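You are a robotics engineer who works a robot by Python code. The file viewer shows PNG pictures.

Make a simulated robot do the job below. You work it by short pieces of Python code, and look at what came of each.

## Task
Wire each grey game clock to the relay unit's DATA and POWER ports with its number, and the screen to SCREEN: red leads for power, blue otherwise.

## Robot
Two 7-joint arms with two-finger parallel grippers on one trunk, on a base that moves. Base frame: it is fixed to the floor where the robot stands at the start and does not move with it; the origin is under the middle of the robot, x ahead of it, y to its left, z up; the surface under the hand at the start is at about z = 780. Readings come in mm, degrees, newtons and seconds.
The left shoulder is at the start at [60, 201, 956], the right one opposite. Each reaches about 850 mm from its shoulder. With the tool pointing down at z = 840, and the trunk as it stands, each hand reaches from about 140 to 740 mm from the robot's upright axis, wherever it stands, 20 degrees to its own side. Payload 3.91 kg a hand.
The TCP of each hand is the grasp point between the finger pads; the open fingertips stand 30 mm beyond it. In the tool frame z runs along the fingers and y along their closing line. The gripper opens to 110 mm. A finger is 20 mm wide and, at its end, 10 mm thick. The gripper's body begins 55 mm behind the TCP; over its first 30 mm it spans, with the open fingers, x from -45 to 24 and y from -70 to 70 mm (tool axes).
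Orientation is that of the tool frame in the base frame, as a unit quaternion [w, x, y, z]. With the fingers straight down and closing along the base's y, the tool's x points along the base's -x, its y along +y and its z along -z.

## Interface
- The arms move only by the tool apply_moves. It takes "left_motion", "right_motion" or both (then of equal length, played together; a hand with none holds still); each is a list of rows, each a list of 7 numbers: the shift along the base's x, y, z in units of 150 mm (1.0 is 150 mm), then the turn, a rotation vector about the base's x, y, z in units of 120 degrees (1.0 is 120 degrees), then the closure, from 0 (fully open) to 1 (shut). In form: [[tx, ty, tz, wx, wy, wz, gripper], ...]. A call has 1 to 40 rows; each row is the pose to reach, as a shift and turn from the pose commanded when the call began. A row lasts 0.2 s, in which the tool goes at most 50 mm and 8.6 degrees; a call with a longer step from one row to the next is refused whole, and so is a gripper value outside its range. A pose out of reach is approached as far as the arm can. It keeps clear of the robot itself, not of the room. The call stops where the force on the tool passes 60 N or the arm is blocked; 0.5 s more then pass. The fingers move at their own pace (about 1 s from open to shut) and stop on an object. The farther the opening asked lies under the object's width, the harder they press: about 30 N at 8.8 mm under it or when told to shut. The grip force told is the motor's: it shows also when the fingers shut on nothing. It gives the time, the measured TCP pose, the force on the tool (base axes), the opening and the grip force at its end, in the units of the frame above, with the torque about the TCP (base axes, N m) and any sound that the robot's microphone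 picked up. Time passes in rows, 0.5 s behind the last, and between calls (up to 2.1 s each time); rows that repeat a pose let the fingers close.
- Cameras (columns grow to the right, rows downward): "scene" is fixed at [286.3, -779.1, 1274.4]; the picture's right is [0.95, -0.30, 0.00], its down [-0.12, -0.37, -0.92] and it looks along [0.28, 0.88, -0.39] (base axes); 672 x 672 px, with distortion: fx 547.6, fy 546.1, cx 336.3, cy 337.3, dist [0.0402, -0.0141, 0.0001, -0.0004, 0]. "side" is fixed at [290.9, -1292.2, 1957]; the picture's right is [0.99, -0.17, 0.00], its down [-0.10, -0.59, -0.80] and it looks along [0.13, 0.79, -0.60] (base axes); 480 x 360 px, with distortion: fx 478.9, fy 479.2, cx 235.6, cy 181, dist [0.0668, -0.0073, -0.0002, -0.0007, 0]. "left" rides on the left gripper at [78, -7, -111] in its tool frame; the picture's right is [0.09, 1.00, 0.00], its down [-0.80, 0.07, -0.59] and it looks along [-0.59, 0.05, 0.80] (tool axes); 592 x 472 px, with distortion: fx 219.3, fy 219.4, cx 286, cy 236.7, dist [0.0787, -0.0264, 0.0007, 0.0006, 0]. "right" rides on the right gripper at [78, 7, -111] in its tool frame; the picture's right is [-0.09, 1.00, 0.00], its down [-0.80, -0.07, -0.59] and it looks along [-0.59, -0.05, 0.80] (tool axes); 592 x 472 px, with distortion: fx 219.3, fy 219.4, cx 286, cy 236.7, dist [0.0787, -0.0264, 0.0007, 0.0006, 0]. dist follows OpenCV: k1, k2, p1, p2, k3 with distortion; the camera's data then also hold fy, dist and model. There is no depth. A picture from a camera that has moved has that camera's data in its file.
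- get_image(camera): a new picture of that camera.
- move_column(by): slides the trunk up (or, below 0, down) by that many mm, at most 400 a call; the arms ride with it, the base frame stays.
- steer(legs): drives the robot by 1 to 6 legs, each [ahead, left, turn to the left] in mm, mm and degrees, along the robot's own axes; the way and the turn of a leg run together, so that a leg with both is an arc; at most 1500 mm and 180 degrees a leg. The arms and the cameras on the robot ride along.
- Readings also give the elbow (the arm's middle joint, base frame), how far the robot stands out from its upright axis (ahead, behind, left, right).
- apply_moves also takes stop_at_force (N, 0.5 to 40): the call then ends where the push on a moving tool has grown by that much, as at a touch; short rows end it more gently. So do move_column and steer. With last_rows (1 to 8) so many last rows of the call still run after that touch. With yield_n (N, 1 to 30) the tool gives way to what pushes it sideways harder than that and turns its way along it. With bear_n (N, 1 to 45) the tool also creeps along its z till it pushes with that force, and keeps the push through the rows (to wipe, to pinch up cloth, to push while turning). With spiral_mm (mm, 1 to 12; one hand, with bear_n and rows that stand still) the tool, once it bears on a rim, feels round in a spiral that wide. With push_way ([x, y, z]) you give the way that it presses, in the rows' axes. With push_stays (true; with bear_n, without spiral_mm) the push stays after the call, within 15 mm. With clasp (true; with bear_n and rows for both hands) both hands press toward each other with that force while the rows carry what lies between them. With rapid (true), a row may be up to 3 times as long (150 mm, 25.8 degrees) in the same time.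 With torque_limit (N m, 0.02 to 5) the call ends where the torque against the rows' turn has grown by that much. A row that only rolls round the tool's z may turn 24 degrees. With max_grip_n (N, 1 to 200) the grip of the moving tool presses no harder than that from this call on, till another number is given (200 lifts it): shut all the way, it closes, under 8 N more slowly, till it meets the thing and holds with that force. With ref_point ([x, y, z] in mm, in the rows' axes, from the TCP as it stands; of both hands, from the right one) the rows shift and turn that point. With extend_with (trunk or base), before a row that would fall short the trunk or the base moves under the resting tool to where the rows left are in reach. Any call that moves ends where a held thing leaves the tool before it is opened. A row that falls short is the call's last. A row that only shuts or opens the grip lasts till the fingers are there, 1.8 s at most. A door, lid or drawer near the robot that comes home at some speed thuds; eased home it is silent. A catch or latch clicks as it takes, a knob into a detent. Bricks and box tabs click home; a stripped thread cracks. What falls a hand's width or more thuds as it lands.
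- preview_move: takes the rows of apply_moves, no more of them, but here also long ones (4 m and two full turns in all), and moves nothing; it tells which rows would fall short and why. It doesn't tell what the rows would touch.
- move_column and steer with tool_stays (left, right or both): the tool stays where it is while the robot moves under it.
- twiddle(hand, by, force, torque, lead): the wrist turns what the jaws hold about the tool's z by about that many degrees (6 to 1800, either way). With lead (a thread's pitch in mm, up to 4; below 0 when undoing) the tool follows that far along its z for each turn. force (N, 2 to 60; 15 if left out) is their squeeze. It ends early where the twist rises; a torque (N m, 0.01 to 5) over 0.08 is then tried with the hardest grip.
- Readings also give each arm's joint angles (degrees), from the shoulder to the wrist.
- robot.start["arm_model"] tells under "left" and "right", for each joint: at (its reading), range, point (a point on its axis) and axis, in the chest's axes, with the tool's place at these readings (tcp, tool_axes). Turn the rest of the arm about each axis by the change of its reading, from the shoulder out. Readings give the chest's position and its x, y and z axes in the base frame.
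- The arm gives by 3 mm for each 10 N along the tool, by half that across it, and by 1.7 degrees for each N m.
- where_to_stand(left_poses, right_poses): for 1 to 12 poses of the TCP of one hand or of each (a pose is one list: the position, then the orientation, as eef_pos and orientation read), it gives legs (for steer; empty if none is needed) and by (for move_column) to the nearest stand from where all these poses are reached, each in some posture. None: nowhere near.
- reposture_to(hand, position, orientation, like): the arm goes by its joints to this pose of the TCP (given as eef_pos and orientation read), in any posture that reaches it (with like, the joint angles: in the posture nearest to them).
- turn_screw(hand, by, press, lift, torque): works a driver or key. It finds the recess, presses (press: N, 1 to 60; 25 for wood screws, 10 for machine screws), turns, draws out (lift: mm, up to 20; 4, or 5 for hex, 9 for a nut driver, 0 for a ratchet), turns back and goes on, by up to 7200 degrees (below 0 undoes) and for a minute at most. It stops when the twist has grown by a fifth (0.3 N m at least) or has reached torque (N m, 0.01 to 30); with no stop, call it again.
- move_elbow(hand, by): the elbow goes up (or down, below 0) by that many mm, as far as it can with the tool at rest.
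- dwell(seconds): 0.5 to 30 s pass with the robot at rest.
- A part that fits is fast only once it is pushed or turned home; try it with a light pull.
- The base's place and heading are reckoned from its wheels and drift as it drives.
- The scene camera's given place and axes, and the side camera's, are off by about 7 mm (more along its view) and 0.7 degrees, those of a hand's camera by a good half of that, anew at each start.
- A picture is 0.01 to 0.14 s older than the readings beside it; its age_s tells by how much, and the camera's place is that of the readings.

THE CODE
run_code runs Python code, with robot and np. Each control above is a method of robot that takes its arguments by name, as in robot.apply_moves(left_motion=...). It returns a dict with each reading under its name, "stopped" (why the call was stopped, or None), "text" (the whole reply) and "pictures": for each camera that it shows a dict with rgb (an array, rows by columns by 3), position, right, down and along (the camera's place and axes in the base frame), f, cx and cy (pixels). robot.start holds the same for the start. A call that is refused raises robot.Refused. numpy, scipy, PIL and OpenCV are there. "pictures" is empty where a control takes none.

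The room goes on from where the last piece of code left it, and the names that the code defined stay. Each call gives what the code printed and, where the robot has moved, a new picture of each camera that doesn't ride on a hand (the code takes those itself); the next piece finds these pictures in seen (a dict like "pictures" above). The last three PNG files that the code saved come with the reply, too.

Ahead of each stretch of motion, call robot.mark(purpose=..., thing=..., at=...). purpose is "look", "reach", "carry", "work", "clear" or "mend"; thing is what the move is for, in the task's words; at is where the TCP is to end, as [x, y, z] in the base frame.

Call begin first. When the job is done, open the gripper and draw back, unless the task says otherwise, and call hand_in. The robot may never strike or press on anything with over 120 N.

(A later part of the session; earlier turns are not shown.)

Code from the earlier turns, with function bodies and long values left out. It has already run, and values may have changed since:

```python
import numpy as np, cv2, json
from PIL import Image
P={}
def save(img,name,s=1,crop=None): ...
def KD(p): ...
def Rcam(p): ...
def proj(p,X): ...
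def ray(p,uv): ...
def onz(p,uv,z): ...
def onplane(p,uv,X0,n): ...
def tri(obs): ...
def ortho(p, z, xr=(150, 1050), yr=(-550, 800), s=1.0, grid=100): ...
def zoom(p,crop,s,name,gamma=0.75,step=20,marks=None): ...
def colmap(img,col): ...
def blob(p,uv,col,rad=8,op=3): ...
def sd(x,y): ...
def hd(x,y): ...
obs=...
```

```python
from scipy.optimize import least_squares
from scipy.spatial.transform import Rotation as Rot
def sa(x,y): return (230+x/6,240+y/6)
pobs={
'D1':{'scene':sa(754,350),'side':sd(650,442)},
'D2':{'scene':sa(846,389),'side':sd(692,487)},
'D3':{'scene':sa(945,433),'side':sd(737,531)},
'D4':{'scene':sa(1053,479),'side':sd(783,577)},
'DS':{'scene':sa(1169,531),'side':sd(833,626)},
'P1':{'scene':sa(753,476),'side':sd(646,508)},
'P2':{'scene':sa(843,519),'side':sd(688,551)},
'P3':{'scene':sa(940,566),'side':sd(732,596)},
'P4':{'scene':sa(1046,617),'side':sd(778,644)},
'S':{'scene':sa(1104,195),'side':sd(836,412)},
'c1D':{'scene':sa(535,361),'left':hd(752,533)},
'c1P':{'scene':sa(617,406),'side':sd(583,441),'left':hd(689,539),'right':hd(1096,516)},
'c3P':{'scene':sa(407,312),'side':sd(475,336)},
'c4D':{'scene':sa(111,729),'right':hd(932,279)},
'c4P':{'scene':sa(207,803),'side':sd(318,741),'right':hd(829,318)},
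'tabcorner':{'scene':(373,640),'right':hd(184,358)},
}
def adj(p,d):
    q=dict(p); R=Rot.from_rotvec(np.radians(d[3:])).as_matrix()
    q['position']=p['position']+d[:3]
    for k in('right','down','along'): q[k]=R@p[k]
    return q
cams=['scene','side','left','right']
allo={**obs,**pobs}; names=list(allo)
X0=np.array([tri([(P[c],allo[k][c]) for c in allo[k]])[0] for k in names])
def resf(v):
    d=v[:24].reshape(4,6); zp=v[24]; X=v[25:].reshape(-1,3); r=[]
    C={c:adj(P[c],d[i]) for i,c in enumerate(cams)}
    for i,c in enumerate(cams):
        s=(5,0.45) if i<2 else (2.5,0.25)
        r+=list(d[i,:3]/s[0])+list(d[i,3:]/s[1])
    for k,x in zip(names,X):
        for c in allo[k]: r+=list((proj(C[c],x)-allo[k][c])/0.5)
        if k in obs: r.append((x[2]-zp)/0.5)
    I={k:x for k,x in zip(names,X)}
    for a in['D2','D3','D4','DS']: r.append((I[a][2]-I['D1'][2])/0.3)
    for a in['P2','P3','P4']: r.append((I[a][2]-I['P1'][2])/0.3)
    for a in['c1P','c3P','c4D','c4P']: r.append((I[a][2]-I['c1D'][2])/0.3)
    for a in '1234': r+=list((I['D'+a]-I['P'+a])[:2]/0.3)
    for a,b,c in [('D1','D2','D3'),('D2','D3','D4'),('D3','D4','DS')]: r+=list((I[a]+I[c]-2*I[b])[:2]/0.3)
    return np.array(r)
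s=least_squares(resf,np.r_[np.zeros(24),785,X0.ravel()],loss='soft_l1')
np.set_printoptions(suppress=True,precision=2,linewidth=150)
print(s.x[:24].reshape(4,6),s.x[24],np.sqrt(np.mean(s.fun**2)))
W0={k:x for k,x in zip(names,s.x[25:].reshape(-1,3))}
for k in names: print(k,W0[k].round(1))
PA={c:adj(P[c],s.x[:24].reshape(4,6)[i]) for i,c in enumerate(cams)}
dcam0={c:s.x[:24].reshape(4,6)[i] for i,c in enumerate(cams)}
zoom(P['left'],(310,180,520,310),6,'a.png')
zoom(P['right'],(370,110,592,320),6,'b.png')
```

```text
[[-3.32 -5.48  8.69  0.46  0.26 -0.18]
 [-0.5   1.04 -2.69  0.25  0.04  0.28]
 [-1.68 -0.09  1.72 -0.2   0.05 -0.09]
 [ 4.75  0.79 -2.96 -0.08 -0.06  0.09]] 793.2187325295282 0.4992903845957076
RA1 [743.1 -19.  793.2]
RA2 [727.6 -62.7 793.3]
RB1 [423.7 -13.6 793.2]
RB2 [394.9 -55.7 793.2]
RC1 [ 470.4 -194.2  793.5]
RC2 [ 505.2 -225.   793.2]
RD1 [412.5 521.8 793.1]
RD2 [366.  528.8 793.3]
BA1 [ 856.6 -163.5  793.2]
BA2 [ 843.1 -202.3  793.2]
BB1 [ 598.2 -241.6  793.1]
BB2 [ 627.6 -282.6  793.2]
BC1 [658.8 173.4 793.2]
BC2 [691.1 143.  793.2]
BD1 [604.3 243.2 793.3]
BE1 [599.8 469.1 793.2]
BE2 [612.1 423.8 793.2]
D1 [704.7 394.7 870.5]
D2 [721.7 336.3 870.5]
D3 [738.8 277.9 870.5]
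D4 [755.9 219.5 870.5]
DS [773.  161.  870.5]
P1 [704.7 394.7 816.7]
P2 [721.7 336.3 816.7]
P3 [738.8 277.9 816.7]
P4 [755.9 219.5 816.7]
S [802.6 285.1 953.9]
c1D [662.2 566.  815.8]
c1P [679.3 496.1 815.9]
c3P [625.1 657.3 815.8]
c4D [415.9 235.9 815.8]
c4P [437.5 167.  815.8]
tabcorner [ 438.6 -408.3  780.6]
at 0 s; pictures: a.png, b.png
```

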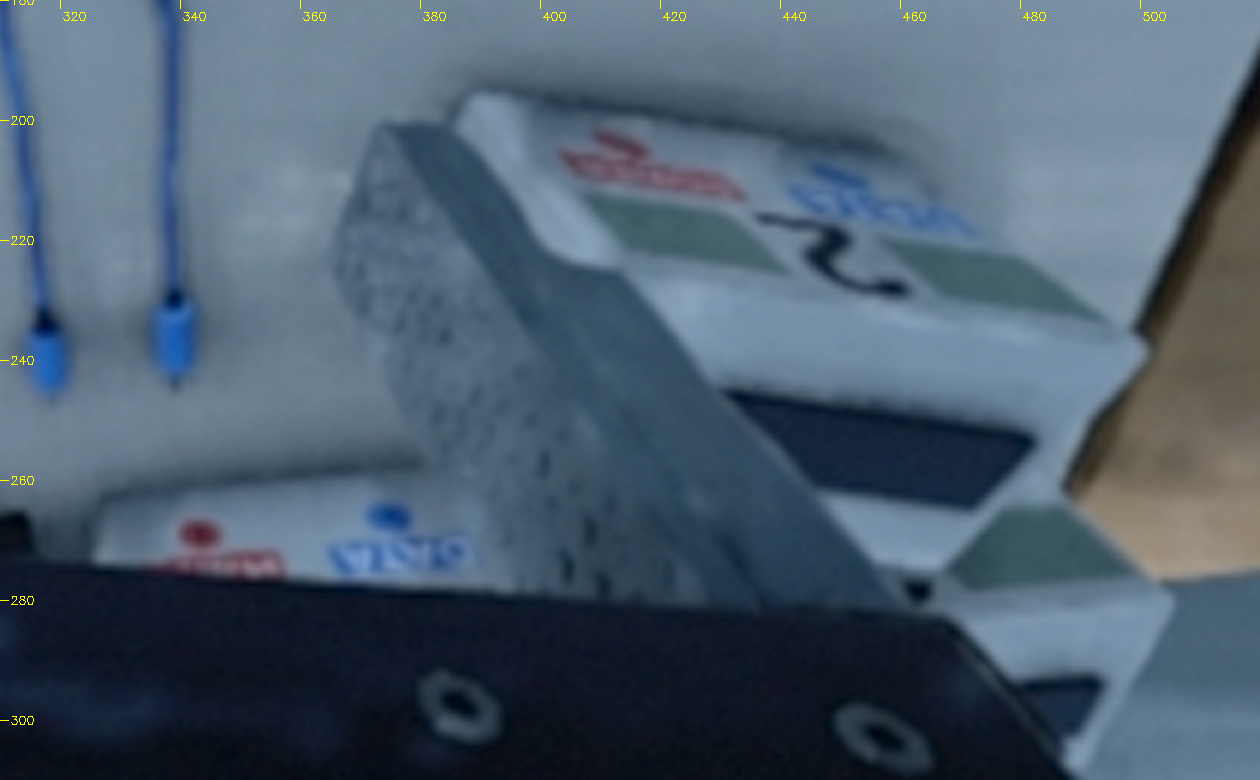

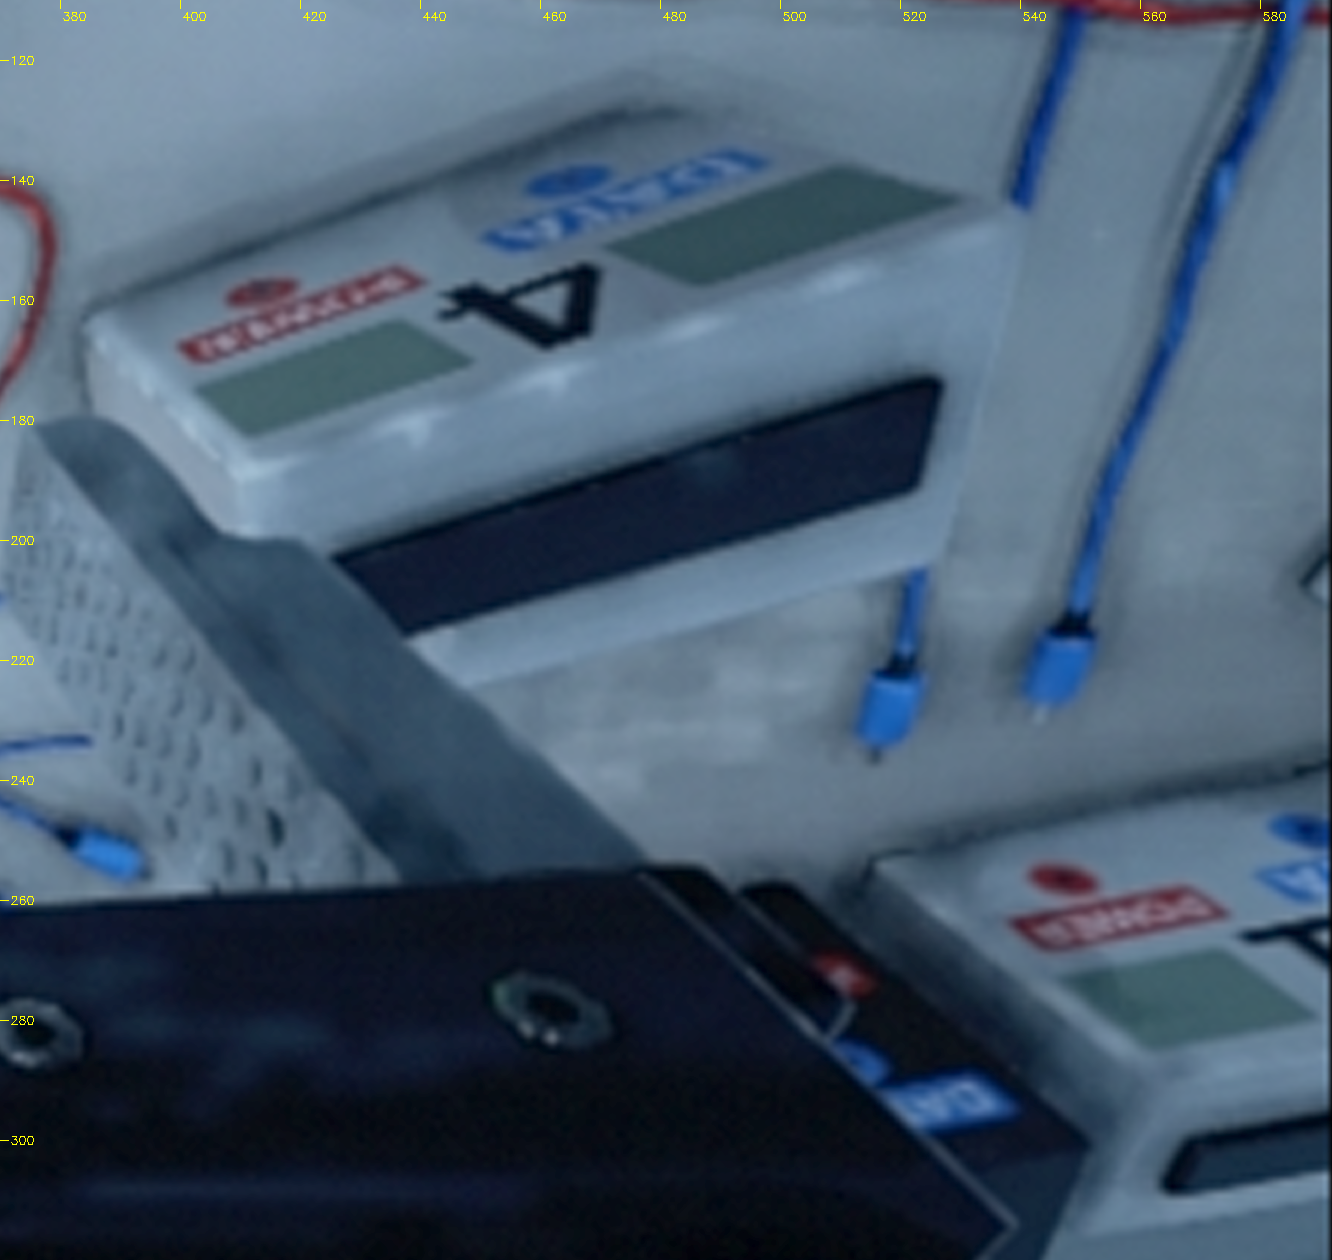

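```python
cor={
'c2':[(sa(135,145),sd(318,238)),(sa(322,138),sd(424,231)),(sa(365,222),sd(440,324)),(sa(166,236),sd(328,336))],
'c3':[(sa(296,98),sd(424,191)),(sa(447,163),sd(503,274)),(sa(595,140),sd(598,246))],
'c1':[(sa(492,168),sd(524,277)),(sa(668,245),sd(608,366))],
'c4':[(sa(50,474),sd(250,558)),(sa(272,425),sd(360,519)),(sa(490,556),sd(458,636)),(sa(262,610),sd(344,672)),(sa(272,917),sd(344,803)),(sa(494,852),sd(460,765))],
'rel':[(sa(708,243),sd(631,370)),(sa(865,195),sd(729,343)),(sa(1252,448),sd(866,601)),((150+957/3,160+438/3),sd(977,566)),(sa(1236,773),sd(857,748))],
'scr':[((150+679/3,160+53/3),sd(743,56)),((150+968/3,160+92/3),sd(995,248)),((150+995/3,160+91/3),sd(1028,236)),((150+672/3,160+318/3),sd(725,327)),((150+945/3,160+405/3),sd(966,532))],
}
th=np.radians(16.4); U=np.array([np.cos(th),np.sin(th),0]); V=np.array([-np.sin(th),np.cos(th),0])
def uvz(X): return np.array([X@U,X@V,X[2]])
for k,l in cor.items():
    for a,b in l:
        X,res=tri([(PA['scene'],a),(PA['side'],b)]); print(k,X.round(0),uvz(X).round(0),res)
for k in W0: print(k,uvz(W0[k]).round(0))
for nm,uv in [('c2P',(310+620/6,180+146/6)),('c2D',(310+840/6,180+177/6))]:
    X=onz(PA['left'],uv,815.8); W0[nm]=X; print(nm,X,uvz(X))
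for uv in [(107,320),(373,640),(672,447),(245,293)]:
    X=onz(PA['scene'],uv,783); print('table',X,uvz(X))
```

```text
c2 [506. 681. 900.] [678. 511. 900.] [array([-0.4, -0. ]), array([0.2, 0. ])]
c2 [592. 686. 896.] [761. 491. 896.] [array([-1.2, -0.2]), array([0.7, 0.2])]
c2 [580. 544. 895.] [710. 358. 895.] [array([-0.7, -0.1]), array([0.4, 0.1])]
c2 [494. 533. 899.] [625. 372. 899.] [array([-0.2, -0. ]), array([0.1, 0. ])]
c3 [597. 750. 899.] [785. 551. 899.] [array([0.3, 0. ]), array([-0.2, -0. ])]
c3 [635. 604. 900.] [780. 400. 900.] [array([0.5, 0.1]), array([-0.3, -0.1])]
c3 [718. 650. 892.] [872. 421. 892.] [array([0.4, 0.1]), array([-0.2, -0.1])]
c1 [652. 599. 898.] [795. 390. 898.] [array([-0.3, -0.1]), array([0.2, 0.1])]
c1 [688. 459. 898.] [790. 246. 898.] [array([-0.6, -0.2]), array([0.3, 0.1])]
c4 [406. 250. 904.] [460. 125. 904.] [array([0.3, 0. ]), array([-0.1, -0. ])]
c4 [486. 289. 899.] [548. 140. 899.] [array([-1. , -0.2]), array([0.5, 0.1])]
c4 [528. 152. 896.] [550.  -3. 896.] [array([-0.6, -0.2]), array([0.3, 0.1])]
c4 [451. 124. 899.] [468.  -8. 899.] [array([0.2, 0. ]), array([-0.1, -0. ])]
c4 [449. 127. 793.] [467.  -5. 793.] [array([0., 0.]), array([-0., -0.])]
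c4 [530. 161. 786.] [554.   4. 786.] [array([-0.2, -0.1]), array([0.1, 0. ])]
rel [702. 446. 901.] [799. 230. 901.] [array([-0.4, -0.1]), array([0.2, 0.1])]
rel [774. 453. 913.] [871. 216. 913.] [array([-0.1, -0. ]), array([0., 0.])]
rel [784. 128. 911.] [788. -99. 911.] [array([-0.1, -0.1]), array([0.1, 0.1])]
rel [863. 149. 914.] [ 870. -101.  914.] [array([-0.4, -0.3]), array([0.2, 0.2])]
rel [790. 134. 788.] [796. -94. 788.] [array([-0., -0.]), array([0., 0.])]
scr [ 765.  430. 1144.] [ 855.  197. 1144.] [array([-0.3, -0.1]), array([0.2, 0.1])]
scr [ 846.  145. 1145.] [ 853. -100. 1145.] [array([-0.2, -0.1]), array([0.1, 0. ])]
scr [ 871.  157. 1143.] [ 880.  -95. 1143.] [array([-0.7, -0.4]), array([0.4, 0.2])]
scr [767. 440. 933.] [860. 205. 933.] [array([-0.3, -0.1]), array([0.2, 0.1])]
scr [855. 156. 936.] [864. -92. 936.] [array([-0.4, -0.3]), array([0.2, 0.2])]
RA1 [ 707. -228.  793.]
RA2 [ 680. -266.  793.]
RB1 [ 403. -133.  793.]
RB2 [ 363. -165.  793.]
RC1 [ 396. -319.  793.]
RC2 [ 421. -358.  793.]
RD1 [543. 384. 793.]
RD2 [500. 404. 793.]
BA1 [ 776. -399.  793.]
BA2 [ 752. -432.  793.]
BB1 [ 506. -401.  793.]
BB2 [ 522. -448.  793.]
BC1 [681. -20. 793.]
BC2 [703. -58. 793.]
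BD1 [648.  63. 793.]
BE1 [708. 281. 793.]
BE2 [707. 234. 793.]
D1 [787. 180. 871.]
D2 [787. 119. 871.]
D3 [787.  58. 870.]
D4 [787.  -3. 871.]
DS [787. -64. 870.]
P1 [787. 180. 817.]
P2 [787. 119. 817.]
P3 [787.  58. 817.]
P4 [787.  -3. 817.]
S [850.  47. 954.]
c1D [795. 356. 816.]
c1P [792. 284. 816.]
c3P [785. 454. 816.]
c4D [466. 109. 816.]
c4P [467.  37. 816.]
tabcorner [ 305. -516.  781.]
c2P [498.32 582.17 815.8 ] [642.42 417.79 815.8 ]
c2D [503.6  653.81 815.8 ] [667.71 485.02 815.8 ]
table [119.47 681.17 783.  ] [306.94 619.72 783.  ]
table [ 438.12 -410.09  783.  ] [ 304.51 -517.1   783.  ]
table [1015.51 -231.85  783.  ] [ 908.73 -509.14  783.  ]
table [496.65 798.71 783.  ] [701.95 625.99 783.  ]
at 0 s; pictures: none, as the robot has not moved
```

```python
import time
AM=robot.start['arm_model']
def fk(h,q,full=False):
    m=AM[h]; R=np.eye(3); t=np.zeros(3); ax=[];pt=[]
    for i in range(7):
        a=np.array(m['axis'][i]); a=a/np.linalg.norm(a); p=np.array(m['point'][i])
        ax.append(R@a); pt.append(R@p+t)
        Ri=Rot.from_rotvec(a*np.radians(q[i]-m['at'][i])).as_matrix()
        t=R@(p-Ri@p)+t; R=R@Ri
    X=R@np.array(m['tcp'])+t; T=R@np.array(m['tool_axes']).T
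    return (X,T,np.array(ax),np.array(pt)) if full else (X,T)
def ik(h,X,T,q0,it=60):
    rg=np.array(AM[h]['range']); lo=rg[:,0]+3; hi=rg[:,1]-3; q=np.clip(np.array(q0,float),lo,hi)
    for k in range(it):
        x,t,ax,pt=fk(h,q,True)
        e=np.r_[(X-x)/300,Rot.from_matrix(T@t.T).as_rotvec()]
        if np.linalg.norm(e)<1e-3 and k>6: break
        J=np.vstack([np.cross(ax,x-pt).T/300,ax.T])
        n=np.linalg.norm(e)
        es=e*min(1,0.3/max(n,1e-9))
        c=(q-(lo+hi)/2)/((hi-lo)/2); g=-0.08*c**3
        w=np.ones(7)
        for _ in range(3):
            Jw=J*w; Ji=Jw.T@np.linalg.inv(Jw@Jw.T+1e-4*np.eye(6))
            dq=np.degrees(w*(Ji@es+(np.eye(7)-Ji@Jw)@g))
            bad=((q+dq>hi)&(dq>0))|((q+dq<lo)&(dq<0))
            if not bad.any(): break
            w[bad]=0
        q=np.clip(q+dq,lo,hi)
    x,t=fk(h,q)
    return q,np.linalg.norm(X-x),np.degrees(Rot.from_matrix(T@t.T).magnitude())
def Rz(d): return Rot.from_euler('z',d,degrees=True).as_matrix()
def toolR(yaw,tilt):
    f=np.array([np.cos(np.radians(yaw)),np.sin(np.radians(yaw)),0]); s,c=np.sin(np.radians(tilt)),np.cos(np.radians(tilt))
    z=f*s-np.array([0,0,c]); x=-f*c-np.array([0,0,s]); return np.array([x,np.cross(z,x),z]).T
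tg={'RA1':(707,-228,793,-33),'RB1':(403,-133,793,134),'RB2':(363,-165,793,134),'RC1':(396,-319,793,-116),'RD1':(543,384,793,69),'BA1':(776,-399,793,-20),'BB1':(506,-401,793,-151),'BB2':(522,-448,793,-151),
'BC1':(681,-20,793,42),'BD1':(648,63,793,74),'BE1':(708,281,793,0),'P1':(772,180,817,0),'P3':(772,58,817,0),'P4':(772,-3,817,0),'DS':(772,-64,870,0),'S':(835,47,954,0),'c1P':(777,284,816,0),'c1D':(780,356,816,0),'c3P':(770,454,816,0),'c3D':(770,526,816,0),
'c2D':(600,473,816,-5),'c4P':(420,37,816,0),'c4D':(420,109,816,0)}
qs={h:np.array(AM[h]['at']) for h in AM}
def study(su,sv,dz,tilt=28):
    print('stand',su,sv,dz)
    for k,(u,v,z,yaw) in tg.items():
        out=k
        for h in('left','right'):
            q=qs[h]
            for a in np.linspace(0.34,1,3):
                T=toolR(yaw*a,tilt*a); X=np.array([u-su,v-sv,z-956-dz])-24*T[:,2]
                q,e,r=ik(h,X,T,q,30)
            out+=f'  {h[0]}: '+(str(q.round(0).astype(int)) if e<2 and r<1 else f'-- {e:.0f} {r:.0f}').ljust(40)
        print(out)
t0=time.time();study(110,150,100);print(time.time()-t0)
```

```text
stand 110 150 100
RA1  l: -- 37 4                                   r: [  1  53 -23  88 -46  13  61]           
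RB1  l: -- 46 8                                   r: [  66   48   48  114  -47   61 -118]    
RB2  l: -- 69 17                                  r: [  74   44   47  118  -48   60 -126]    
RC1  l: [-55 106  42  22 -34  58 -51]             r: [-14  55 -62 119   5  14  85]           
RD1  l: [-44  63 -46 115 -24  16 108]             r: [-26  73  22  85 -64  23  20]           
BA1  l: -- 217 18                                 r: [ 35  63   9  47 -28  34   0]           
BB1  l: -- 125 15                                 r: [ 10  61 -49  72   0  59 117]           
BB2  l: -- 151 23                                 r: [ 17  64 -48  58   1  65 113]           
BC1  l: [-46  94 -11  34 -33  69 100]             r: [ 25  54  25  95 -52  20 -12]           
BD1  l: [-45  88 -18  46 -22  74 124]             r: [ 27  63  39  91 -49  36 -42]           
BE1  l: [-23  59 -24  94 -41   6  49]             r: [-35  77  -2  65 -55  37  74]           
P1  l: [-23  67 -11  72 -40  26  49]             r: [-22  71   0  65 -53  35  60]           
P3  l: [-31  78  -7  55 -40  38  55]             r: [-11  62  -2  77 -55  26  53]           
P4  l: [-29  86  10  40 -55  51  59]             r: [ -5  58  -1  80 -54  23  46]           
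DS  l: [-42  97 -35  12   2  64  43]             r: [  4  50   5  81 -48  28  32]           
S  l: [-24  86  47  16 -80  73  38]             r: [ -8  58  11  55 -45  50  31]           
c1P  l: [-13  60 -12  78 -36  20  36]             r: [-30  84   3  43 -48  47  57]           
c1D  l: [ -4  57 -10  78 -32  19  24]             r: [-37 103 -12   6 -23  63  45]           
c3P  l: [ 10  53  -5  78 -25  19   5]             r: -- 48 6                                 
c3D  l: [ 20  53  -1  72 -18  23 -10]             r: -- 141 12                               
c2D  l: [ 16  35  -9 115 -30  -2  -1]             r: [-55  96   3  31 -45  63  80]           
c4P  l: [-75  61 -13 116 -66  24 128]             r: -- 20 2                                 
c4D  l: [-79  59 -24 128 -92  13 152]             r: [   0   67   44  141 -116   78  137]    
2.2939529418945312
at 0 s; pictures: none, as the robot has not moved
```

```python
zoom(P['scene'],(0,340,200,672),3,'a.png',gamma=0.6)
zoom(P['side'],(20,180,200,360),5,'b.png',gamma=0.6)
print(tri([(PA['scene'],(62,575)),(PA['side'],(131,288))]))
print(tri([(PA['scene'],(82,612)),(PA['side'],(133,301))]))
study(90,150,0)
```

```text
(array([ 135.67, -263.18,  821.05]), [array([-2.3,  2.6]), array([ 0.7, -0.8])])
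(array([ 131.16, -219.66,  715.89]), [array([-4.7,  6.1]), array([ 1.6, -1.9])])
stand 90 150 0
RA1  l: -- 56 6                                   r: [  5  41 -10  84 -45  30  52]           
RB1  l: -- 53 11                                  r: [  38   24   19  111  -15   65 -141]    
RB2  l: -- 36 34                                  r: [  29   19   -1  115   -9   63 -155]    
RC1  l: [-56 102  67  13 -57  73 -49]             r: [ -4  23 -37 117 -49  44 125]           
RD1  l: [-35  39 -30 112 -47  42 117]             r: [-23  65  31  82 -54  36   8]           
BA1  l: -- 189 19                                 r: [ 33  58  15  39 -32  48   0]           
BB1  l: -- 116 23                                 r: [  9  49 -42  67 -11  72 120]           
BB2  l: -- 158 22                                 r: [ 16  55 -42  53  -8  77 114]           
BC1  l: [-45  88  -8  25 -35  81  93]             r: [ 24  44  31  91 -38  33 -21]           
BD1  l: [-44  81 -16  39 -25  86 119]             r: [ 24  53  42  87 -37  46 -47]           
BE1  l: [-17  46 -10  90 -41  24  41]             r: [-33  69   5  60 -51  49  64]           
P1  l: [-22  59  -4  65 -37  40  40]             r: [-22  65   7  58 -49  48  49]           
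P3  l: [-30  72  -1  47 -38  51  47]             r: [-10  54   7  70 -49  40  42]           
P4  l: [-27  84  31  29 -69  67  51]             r: [ -3  51   8  73 -47  38  35]           
DS  l: -- 29 4                                   r: [  4  44  12  71 -42  44  23]           
S  l: -- 31 4                                   r: [ -5  62  37  35 -62  72  25]           
c1P  l: [-12  52  -4  71 -34  35  29]             r: [-30  80  12  33 -50  60  48]           
c1D  l: [ -4  49  -4  72 -30  34  18]             r: -- 12 1                                 
c3P  l: [  8  46  -2  72 -23  33   2]             r: -- 65 8                                 
c3D  l: [ 16  46   0  66 -16  37 -10]             r: -- 100 12                               
c2D  l: [ 16  22  -1 110 -22  17  -7]             r: [-55  91   6  22 -44  74  70]           
c4P  l: [-60  45   3 113 -59  43 109]             r: [-27  17   7 145 -86  32 108]           
c4D  l: [-55  37   2 125 -67  39 113]             r: [-42  27   5 137 -78  36 114]
at 0 s; pictures: a.png, b.png
```

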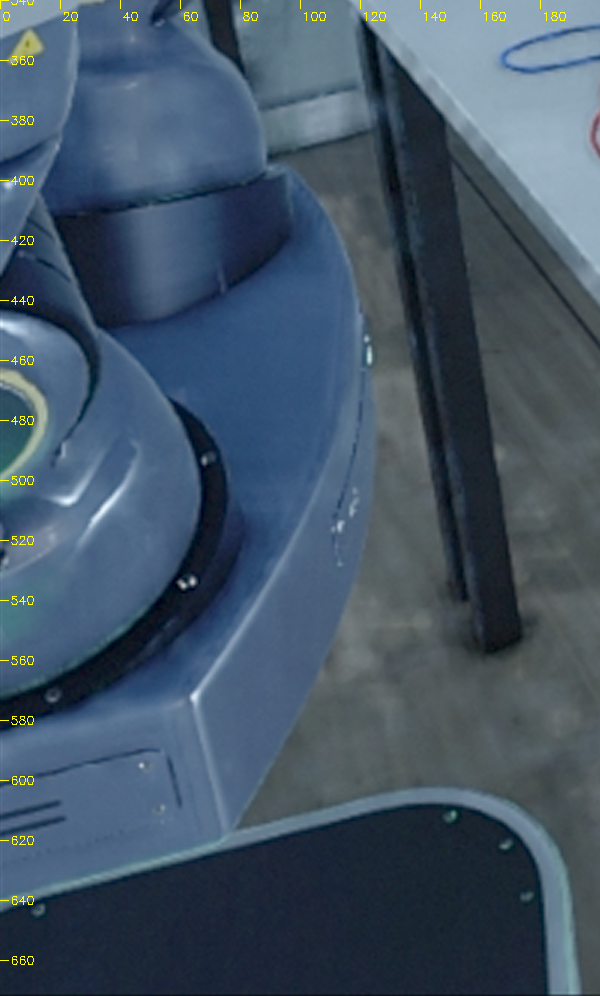

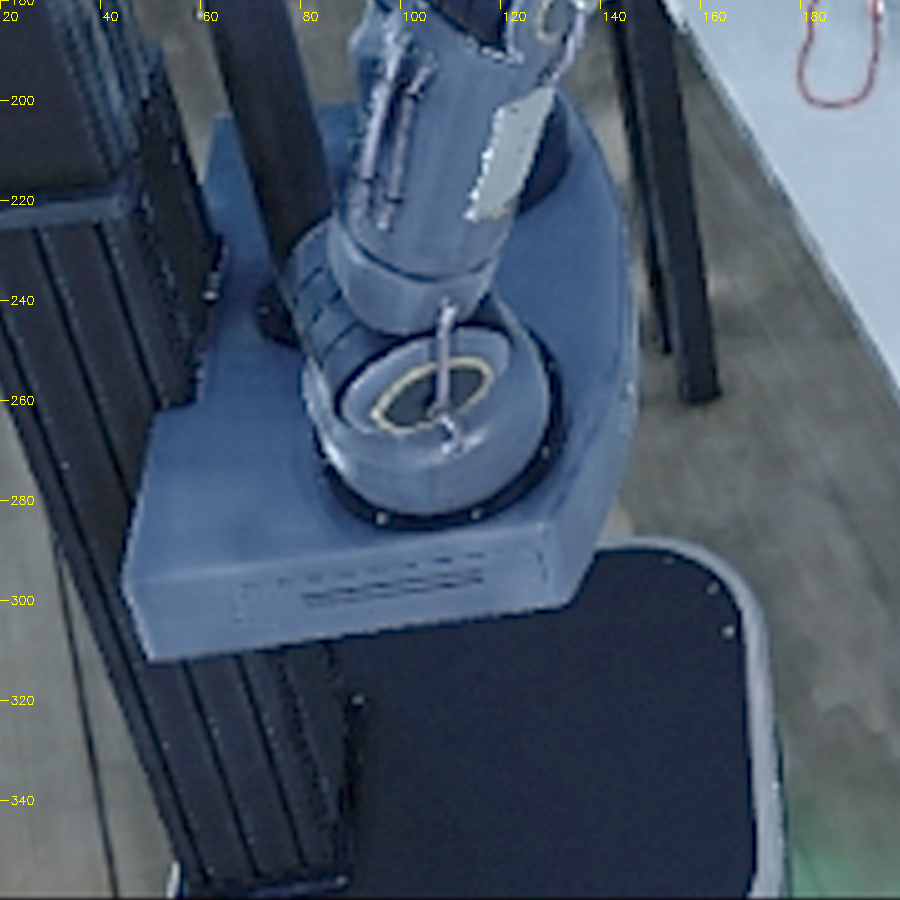

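```python
def B(u,v,z): return U*u+V*v+np.array([0,0,z])
def q2R(q): return Rot.from_quat([q[1],q[2],q[3],q[0]]).as_matrix()
def R2q(R):
    q=Rot.from_matrix(R).as_quat(); return [float(q[3]),float(q[0]),float(q[1]),float(q[2])]
LOG=[]; SH=[]
def show(r,hs=('left','right')):
    global last
    last=r; LOG.append({k:v for k,v in r.items() if k!='pictures'})
    print('t',r.get('time'),'stopped:',r['stopped'])
    for h in hs:
        if h+'_eef_pos' not in r: continue
        X=np.array(r[h+'_eef_pos']); T=q2R(r[h+'_orientation'])
        yaw=np.degrees(np.arctan2(-T[0,1],T[1,1])); f=np.array([np.cos(np.radians(yaw)),np.sin(np.radians(yaw)),0])
        tilt=np.degrees(np.arctan2(T[:,2]@f,-T[2,2]))
        print(f" {h} {X} uvz {uvz(X).round(1)} yaw {yaw:.1f} tilt {tilt:.1f} F {r[h+'_wrist_force']} T {r[h+'_wrist_torque']} w {r[h+'_gripper_width']} g {r[h+'_gripper_force']} q {np.round(r[h+'_joint angles']).astype(int)}")
    known=('time','left_','right_','trunk','robot x','stands out','chest')
    for l in r['text'].split('\n'):
        if l.strip() and not l.startswith(known): print('  #',l)
robot.mark(purpose='reach',thing='game clock 2',at=[543,611,885])
r=robot.steer(legs=[[40.2,249.1,16.3]]); show(r); print(r['text'])
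def snap(c):
    r=robot.get_image(camera=c); p=r['pictures'][c]; p['cam']=c; p['id']=len(SH)
    p['read']={k:v for k,v in r.items() if k not in('pictures','text')}; SH.append(p); return p
pl=snap('left'); pr=snap('right'); print(pl['read'])
save(pl['rgb'],'l.png',2); save(pr['rgb'],'r.png',2)
```

```text
t 2.1 stopped: None
 left [ 286.5  682.8 1081.6] uvz [ 467.6  574.1 1081.6] yaw 16.7 tilt -0.0 F [0.1, -0.2, -0.5] T [-0.01, 0.02, 0.0] w 110.0 g 0.0 q [  2   4   1  83 -20  93  -2]
 right [ 373.7  322.1 1079.3] uvz [ 449.4  203.5 1079.3] yaw 16.7 tilt -0.1 F [0.5, -0.5, -1.3] T [-0.01, 0.02, -0.01] w 110.0 g 0.0 q [-19  20  28  84 -23  93  49]
time: 2.1
left_eef_pos: [286.5, 682.8, 1081.6]
left_orientation: [0.0, -0.145, 0.989, -0.001]
left_wrist_force: [0.1, -0.2, -0.5]
left_wrist_torque: [-0.01, 0.02, 0.0]
left_gripper_width: 110.0
left_gripper_force: 0.0
left_joint angles: [2.5, 4.0, 1.2, 82.6, -20.1, 92.8, -2.3]
left_elbow: [-8.2, 581.5, 1270.4]
right_eef_pos: [373.7, 322.1, 1079.3]
right_orientation: [-0.001, -0.145, 0.989, 0.0]
right_wrist_force: [0.5, -0.5, -1.3]
right_wrist_torque: [-0.01, 0.02, -0.01]
right_gripper_width: 110.0
right_gripper_force: 0.0
right_joint angles: [-19.2, 19.8, 28.1, 84.2, -22.7, 93.3, 48.8]
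right_elbow: [245.4, 38.5, 1267.9]
trunk travel left (down, up): [-400.0, 190.0]
robot x, y, heading: [-1.3, 253.5, 16.8]
stands out: [442.0, 287.0, 401.0, 351.0]
chest position: [5.8, 252.5, 956.5]
chest axes: [[0.9573, 0.289, -0.0015], [-0.289, 0.9573, -0.0008], [0.0012, 0.0012, 1.0]]
{'stopped': None, 'taken': ''}
at 2 s; pictures: scene, side, l.png, r.png
```

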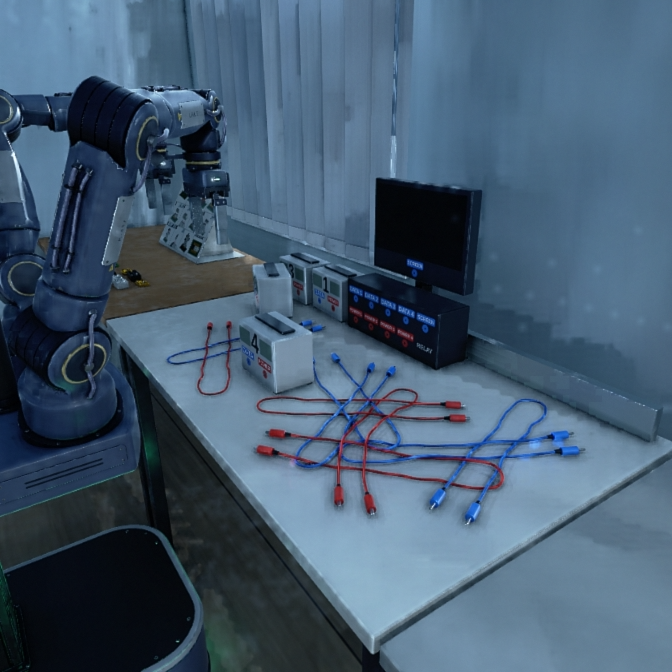

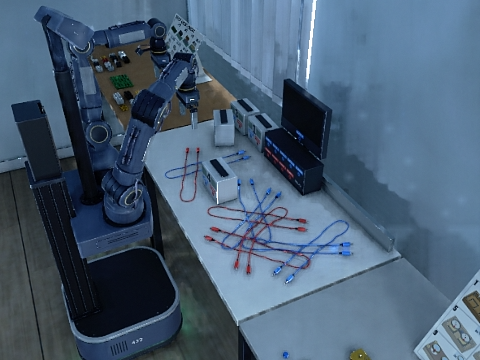

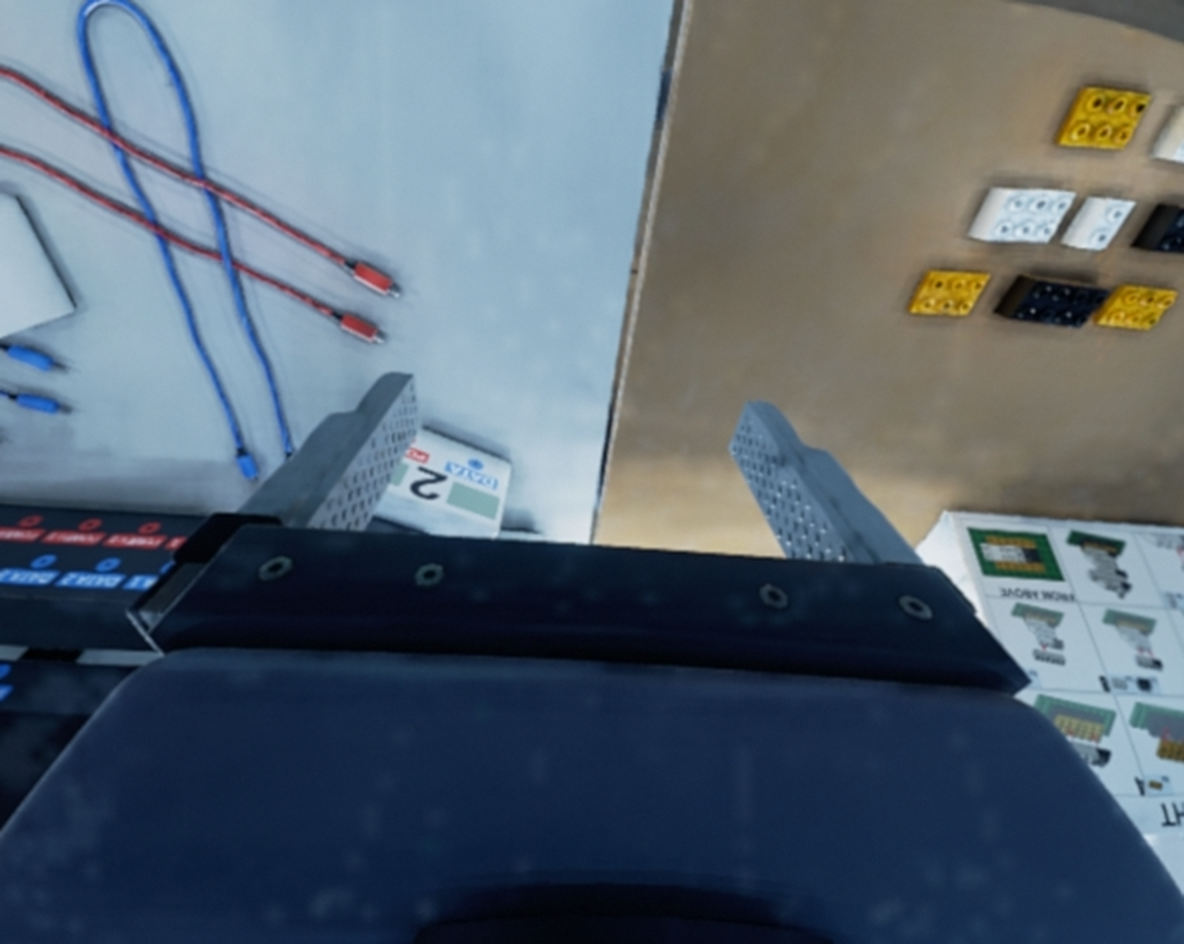

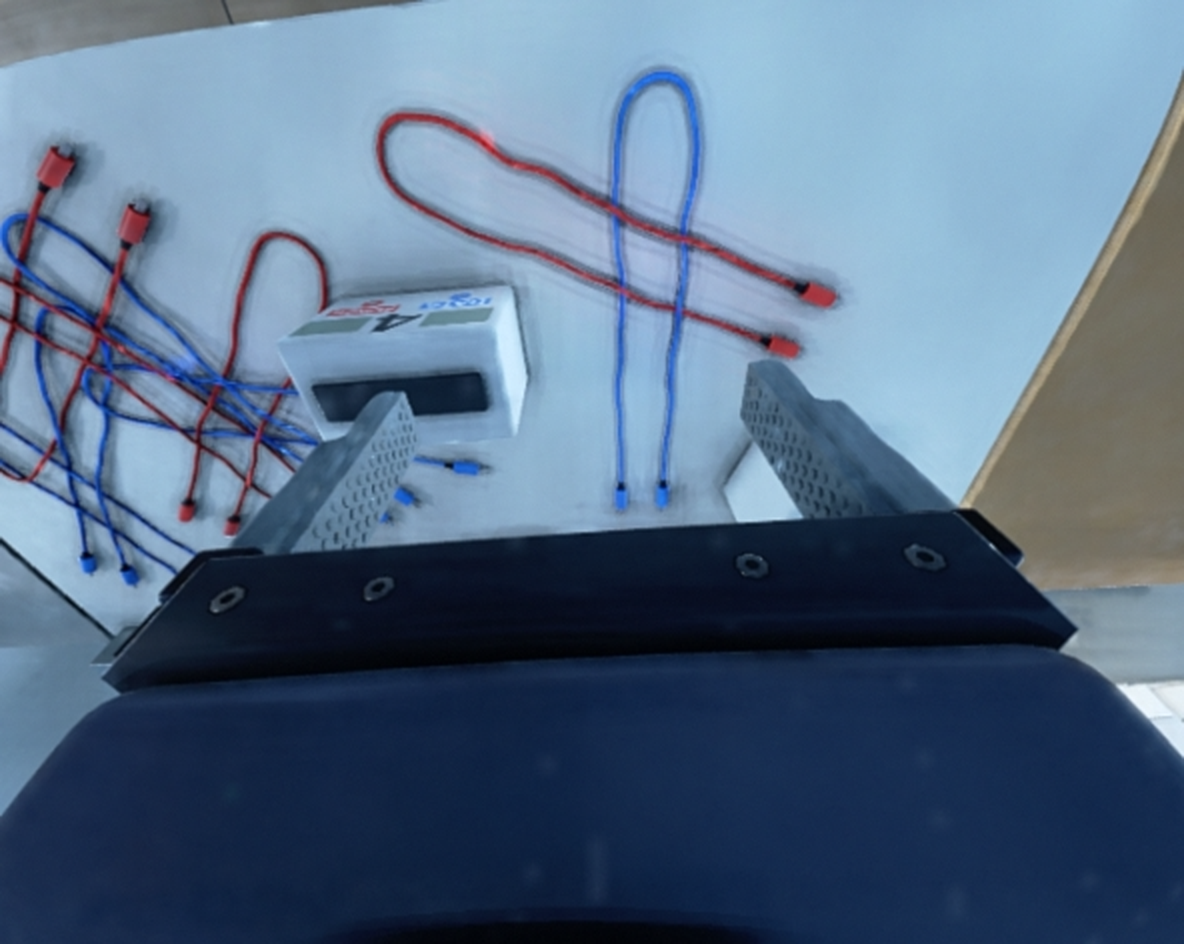

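```python
def cur(h,r=None):
    r=r or last
    return np.array(r[h+'_eef_pos'],float), q2R(r[h+'_orientation'])
def yt(T):
    yaw=np.degrees(np.arctan2(-T[0,1],T[1,1])); f=np.array([np.cos(np.radians(yaw)),np.sin(np.radians(yaw)),0])
    return yaw,np.degrees(np.arctan2(T[:,2]@f,-T[2,2]))
YAW={'left':16.7,'right':16.7}   # unwrapped yaw of each hand
GRIP={'left':0.0,'right':0.0}
def cur5(h):
    X,T=cur(h); y,t=yt(T); y=YAW[h]+((y-YAW[h]+180)%360-180); return np.r_[X,y,t]
def curve(pts,rad=60):
    # polyline in (x,y,z,yaw,tilt,grip) with rounded corners
    pts=[np.array(p,float) for p in pts]; out=[pts[0]]
    L=lambda a,b: max(np.linalg.norm((b-a)[:3]),1e-6)
    for i in range(1,len(pts)-1):
        a,b,c=pts[i-1:i+2]; rr=rad[i-1] if np.ndim(rad) else rad
        p0=b+(a-b)*min(0.5,rr/L(a,b)); p2=b+(c-b)*min(0.5,rr/L(b,c))
        out+=list(np.linspace(out[-1],p0,30)[1:])
        out+=[(1-t)**2*p0+2*t*(1-t)*b+t*t*p2 for t in np.linspace(0,1,30)[1:]]
    out+=list(np.linspace(out[-1],pts[-1],30)[1:])
    return np.array(out)
def plan(h,wps,vmax=42,wmax=7.8,rad=60,n=None,hold=0):
    s=np.r_[cur5(h),GRIP[h]]; pts=[s]
    for w in wps:
        w=list(w); pts.append(np.array(w+[pts[-1][5]] if len(w)==5 else w,float))
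    C=curve(pts,rad); d=np.diff(C,axis=0)
    cost=np.maximum(np.linalg.norm(d[:,:3],axis=1)/vmax,np.hypot(d[:,3],d[:,4])/wmax)+1e-9
    S=np.r_[0,np.cumsum(cost)]; tot=S[-1]
    m=max(int(np.ceil(tot+(1.4 if tot>1.5 else 0))),1) if n is None else n
    w=np.ones(m)
    if m>=4: w[0]=0.55; w[-1]=0.35; w[-2]=0.75
    elif m==3: w[0]=0.8; w[-1]=0.6
    ss=np.cumsum(w)/w.sum()*tot
    Q=np.array([np.interp(ss,S,C[:,j]) for j in range(6)]).T
    X0,T0=cur(h); E=T0@toolR(s[3],s[4]).T; e=Rot.from_matrix(E).as_rotvec()
    rows=[]; prev=np.zeros(3)
    for q,sv in zip(Q,ss):
        T=Rot.from_rotvec(e*(1-sv/tot)).as_matrix()@toolR(q[3],q[4])
        rv=Rot.from_matrix(T@T0.T).as_rotvec(); a=np.linalg.norm(rv)
        if a>1e-6:
            alt=rv*(1-2*np.pi/a)
            if np.linalg.norm(alt-prev)<np.linalg.norm(rv-prev): rv=alt
        prev=rv
        rows.append([float(v) for v in np.r_[(q[:3]-X0)/150,np.degrees(rv)/120,np.clip(q[5],0,1)]])
    rows+=[rows[-1]]*hold
    return rows,Q
def go(h,wps,vmax=42,wmax=7.8,rad=60,hold=0,pre=True,**kw):
    rows,Q=plan(h,wps,vmax,wmax,rad,hold=hold)
    assert len(rows)<=40,len(rows)
    r=robot.apply_moves(**{h+'_motion':rows},**kw)
    YAW[h]=Q[-1][3]; GRIP[h]=float(np.clip(Q[-1][5],0,1)); show(r,(h,))
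    e=cur5(h)-Q[-1][:5]; print('  rows',len(rows),'err',e.round(1))
    return r
def pv(h,wps,**kw):
    rows,Q=plan(h,wps,**kw); r=robot.preview_move(**{h+'_motion':rows}); print(len(rows),r['text'][:900]); return r
def marks(p,pts,name,s=2,gamma=0.8):
    return zoom(p,(0,0,p['rgb'].shape[1],p['rgb'].shape[0]),s,name,gamma,step=50,marks=proj(p,np.array(pts)))
pts=list(W0.values())+[(506,681,900),(592,686,896),(580,544,895),(494,533,899)]
marks(pl,pts,'l.png'); marks(pr,pts,'r.png')
print('card',uvz(onz(pl,(473,256),780)))
pv('left',[[543,611,965,85.3,0]])
```

```text
card [ 709.55 1047.11  780.  ]
11 every row is in reach
at 2 s; pictures: scene, side, l.png, r.png
```

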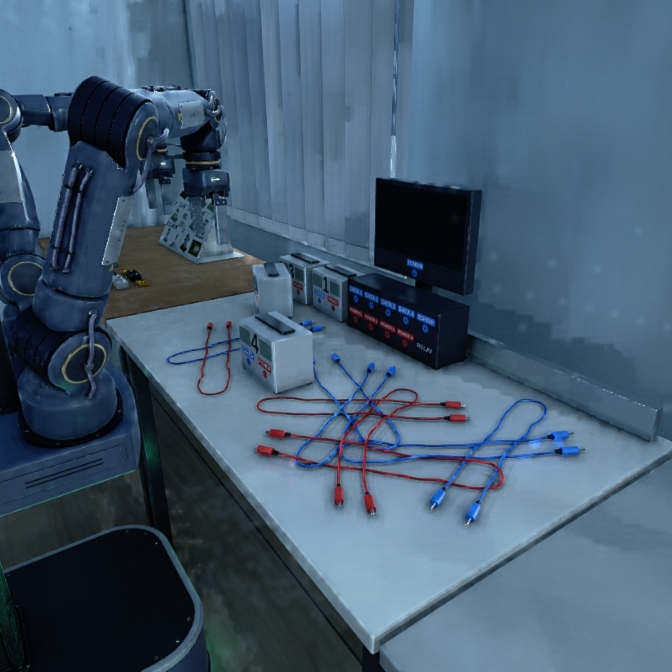

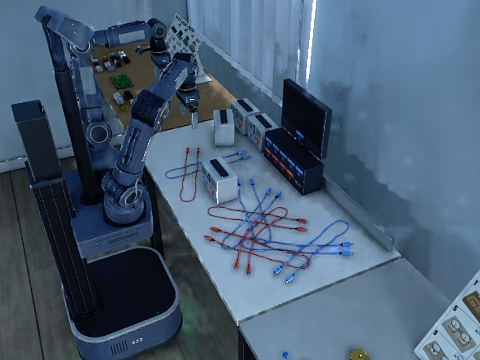

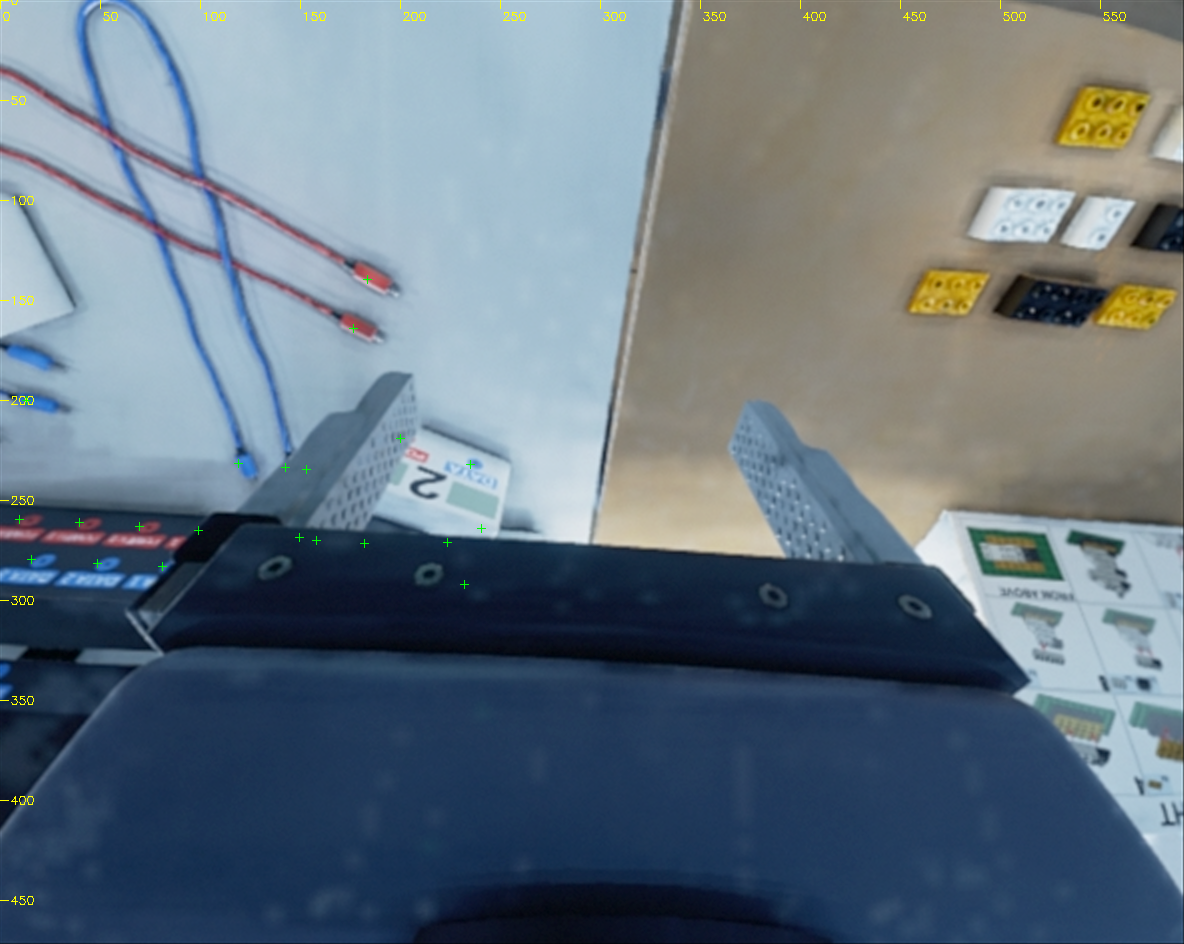

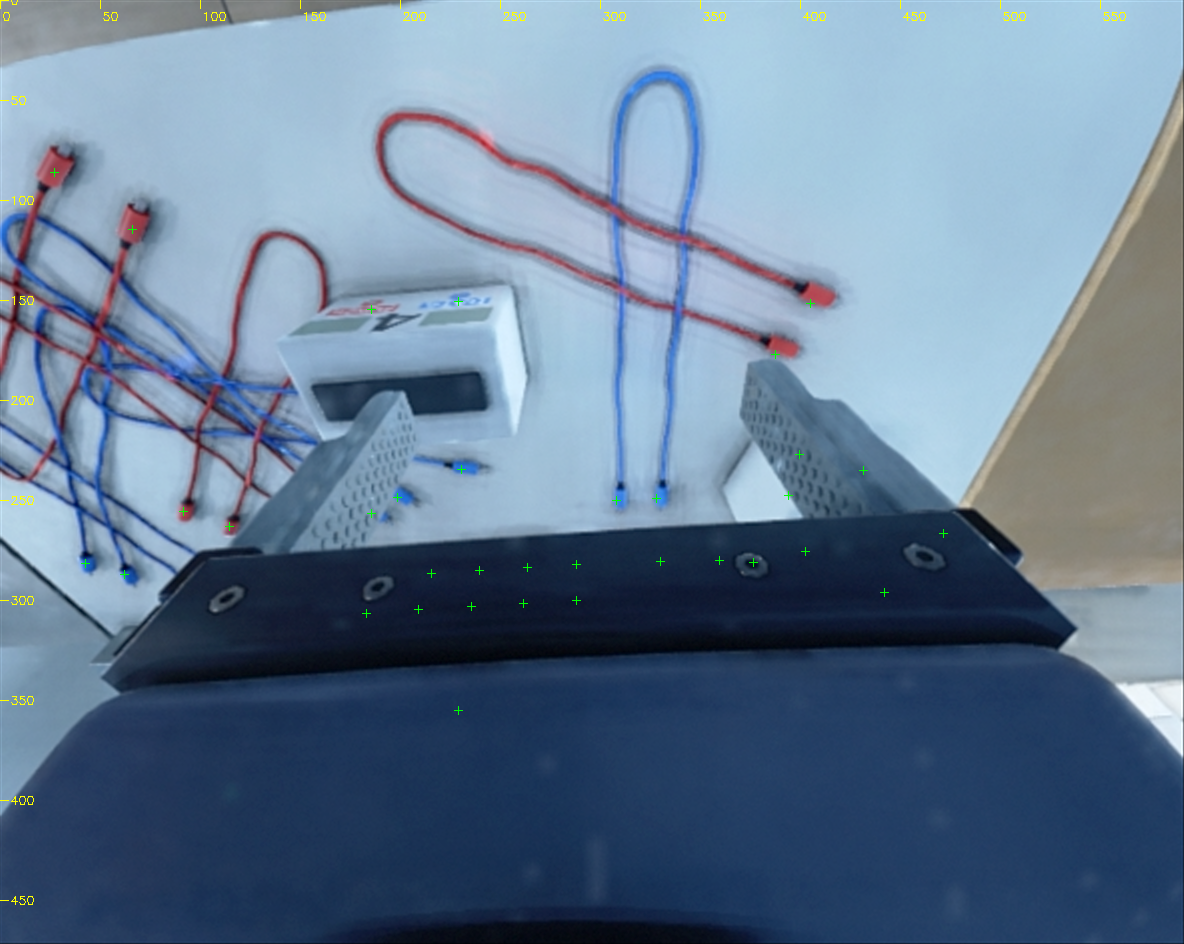

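```python
robot.mark(purpose='reach',thing='game clock 2',at=[541,618,885])
r=go('left',[[520,624,1030,75,0],[541,618,975,85.3,0]])
pl2=snap('left')
marks(pl2,[(506,681,900),(592,686,896),(580,544,895),(494,533,899)]+list(W0.values()),'l.png')
```

```text
t 5.5 stopped: None
 left [541.1 616.  974.4] uvz [693.  438.2 974.4] yaw 85.7 tilt -0.3 F [0.5, 0.1, -0.6] T [0.01, -0.05, -0.01] w 110.0 g 0.1 q [-11  48  -6  45 -16  90  76]
  # left joints allow a turn about the tool's z of: [260.0, -100.0]
  rows 11 err [ 0.1 -2.  -0.6  0.4 -0.3]
at 6 s; pictures: scene, side, l.png
```

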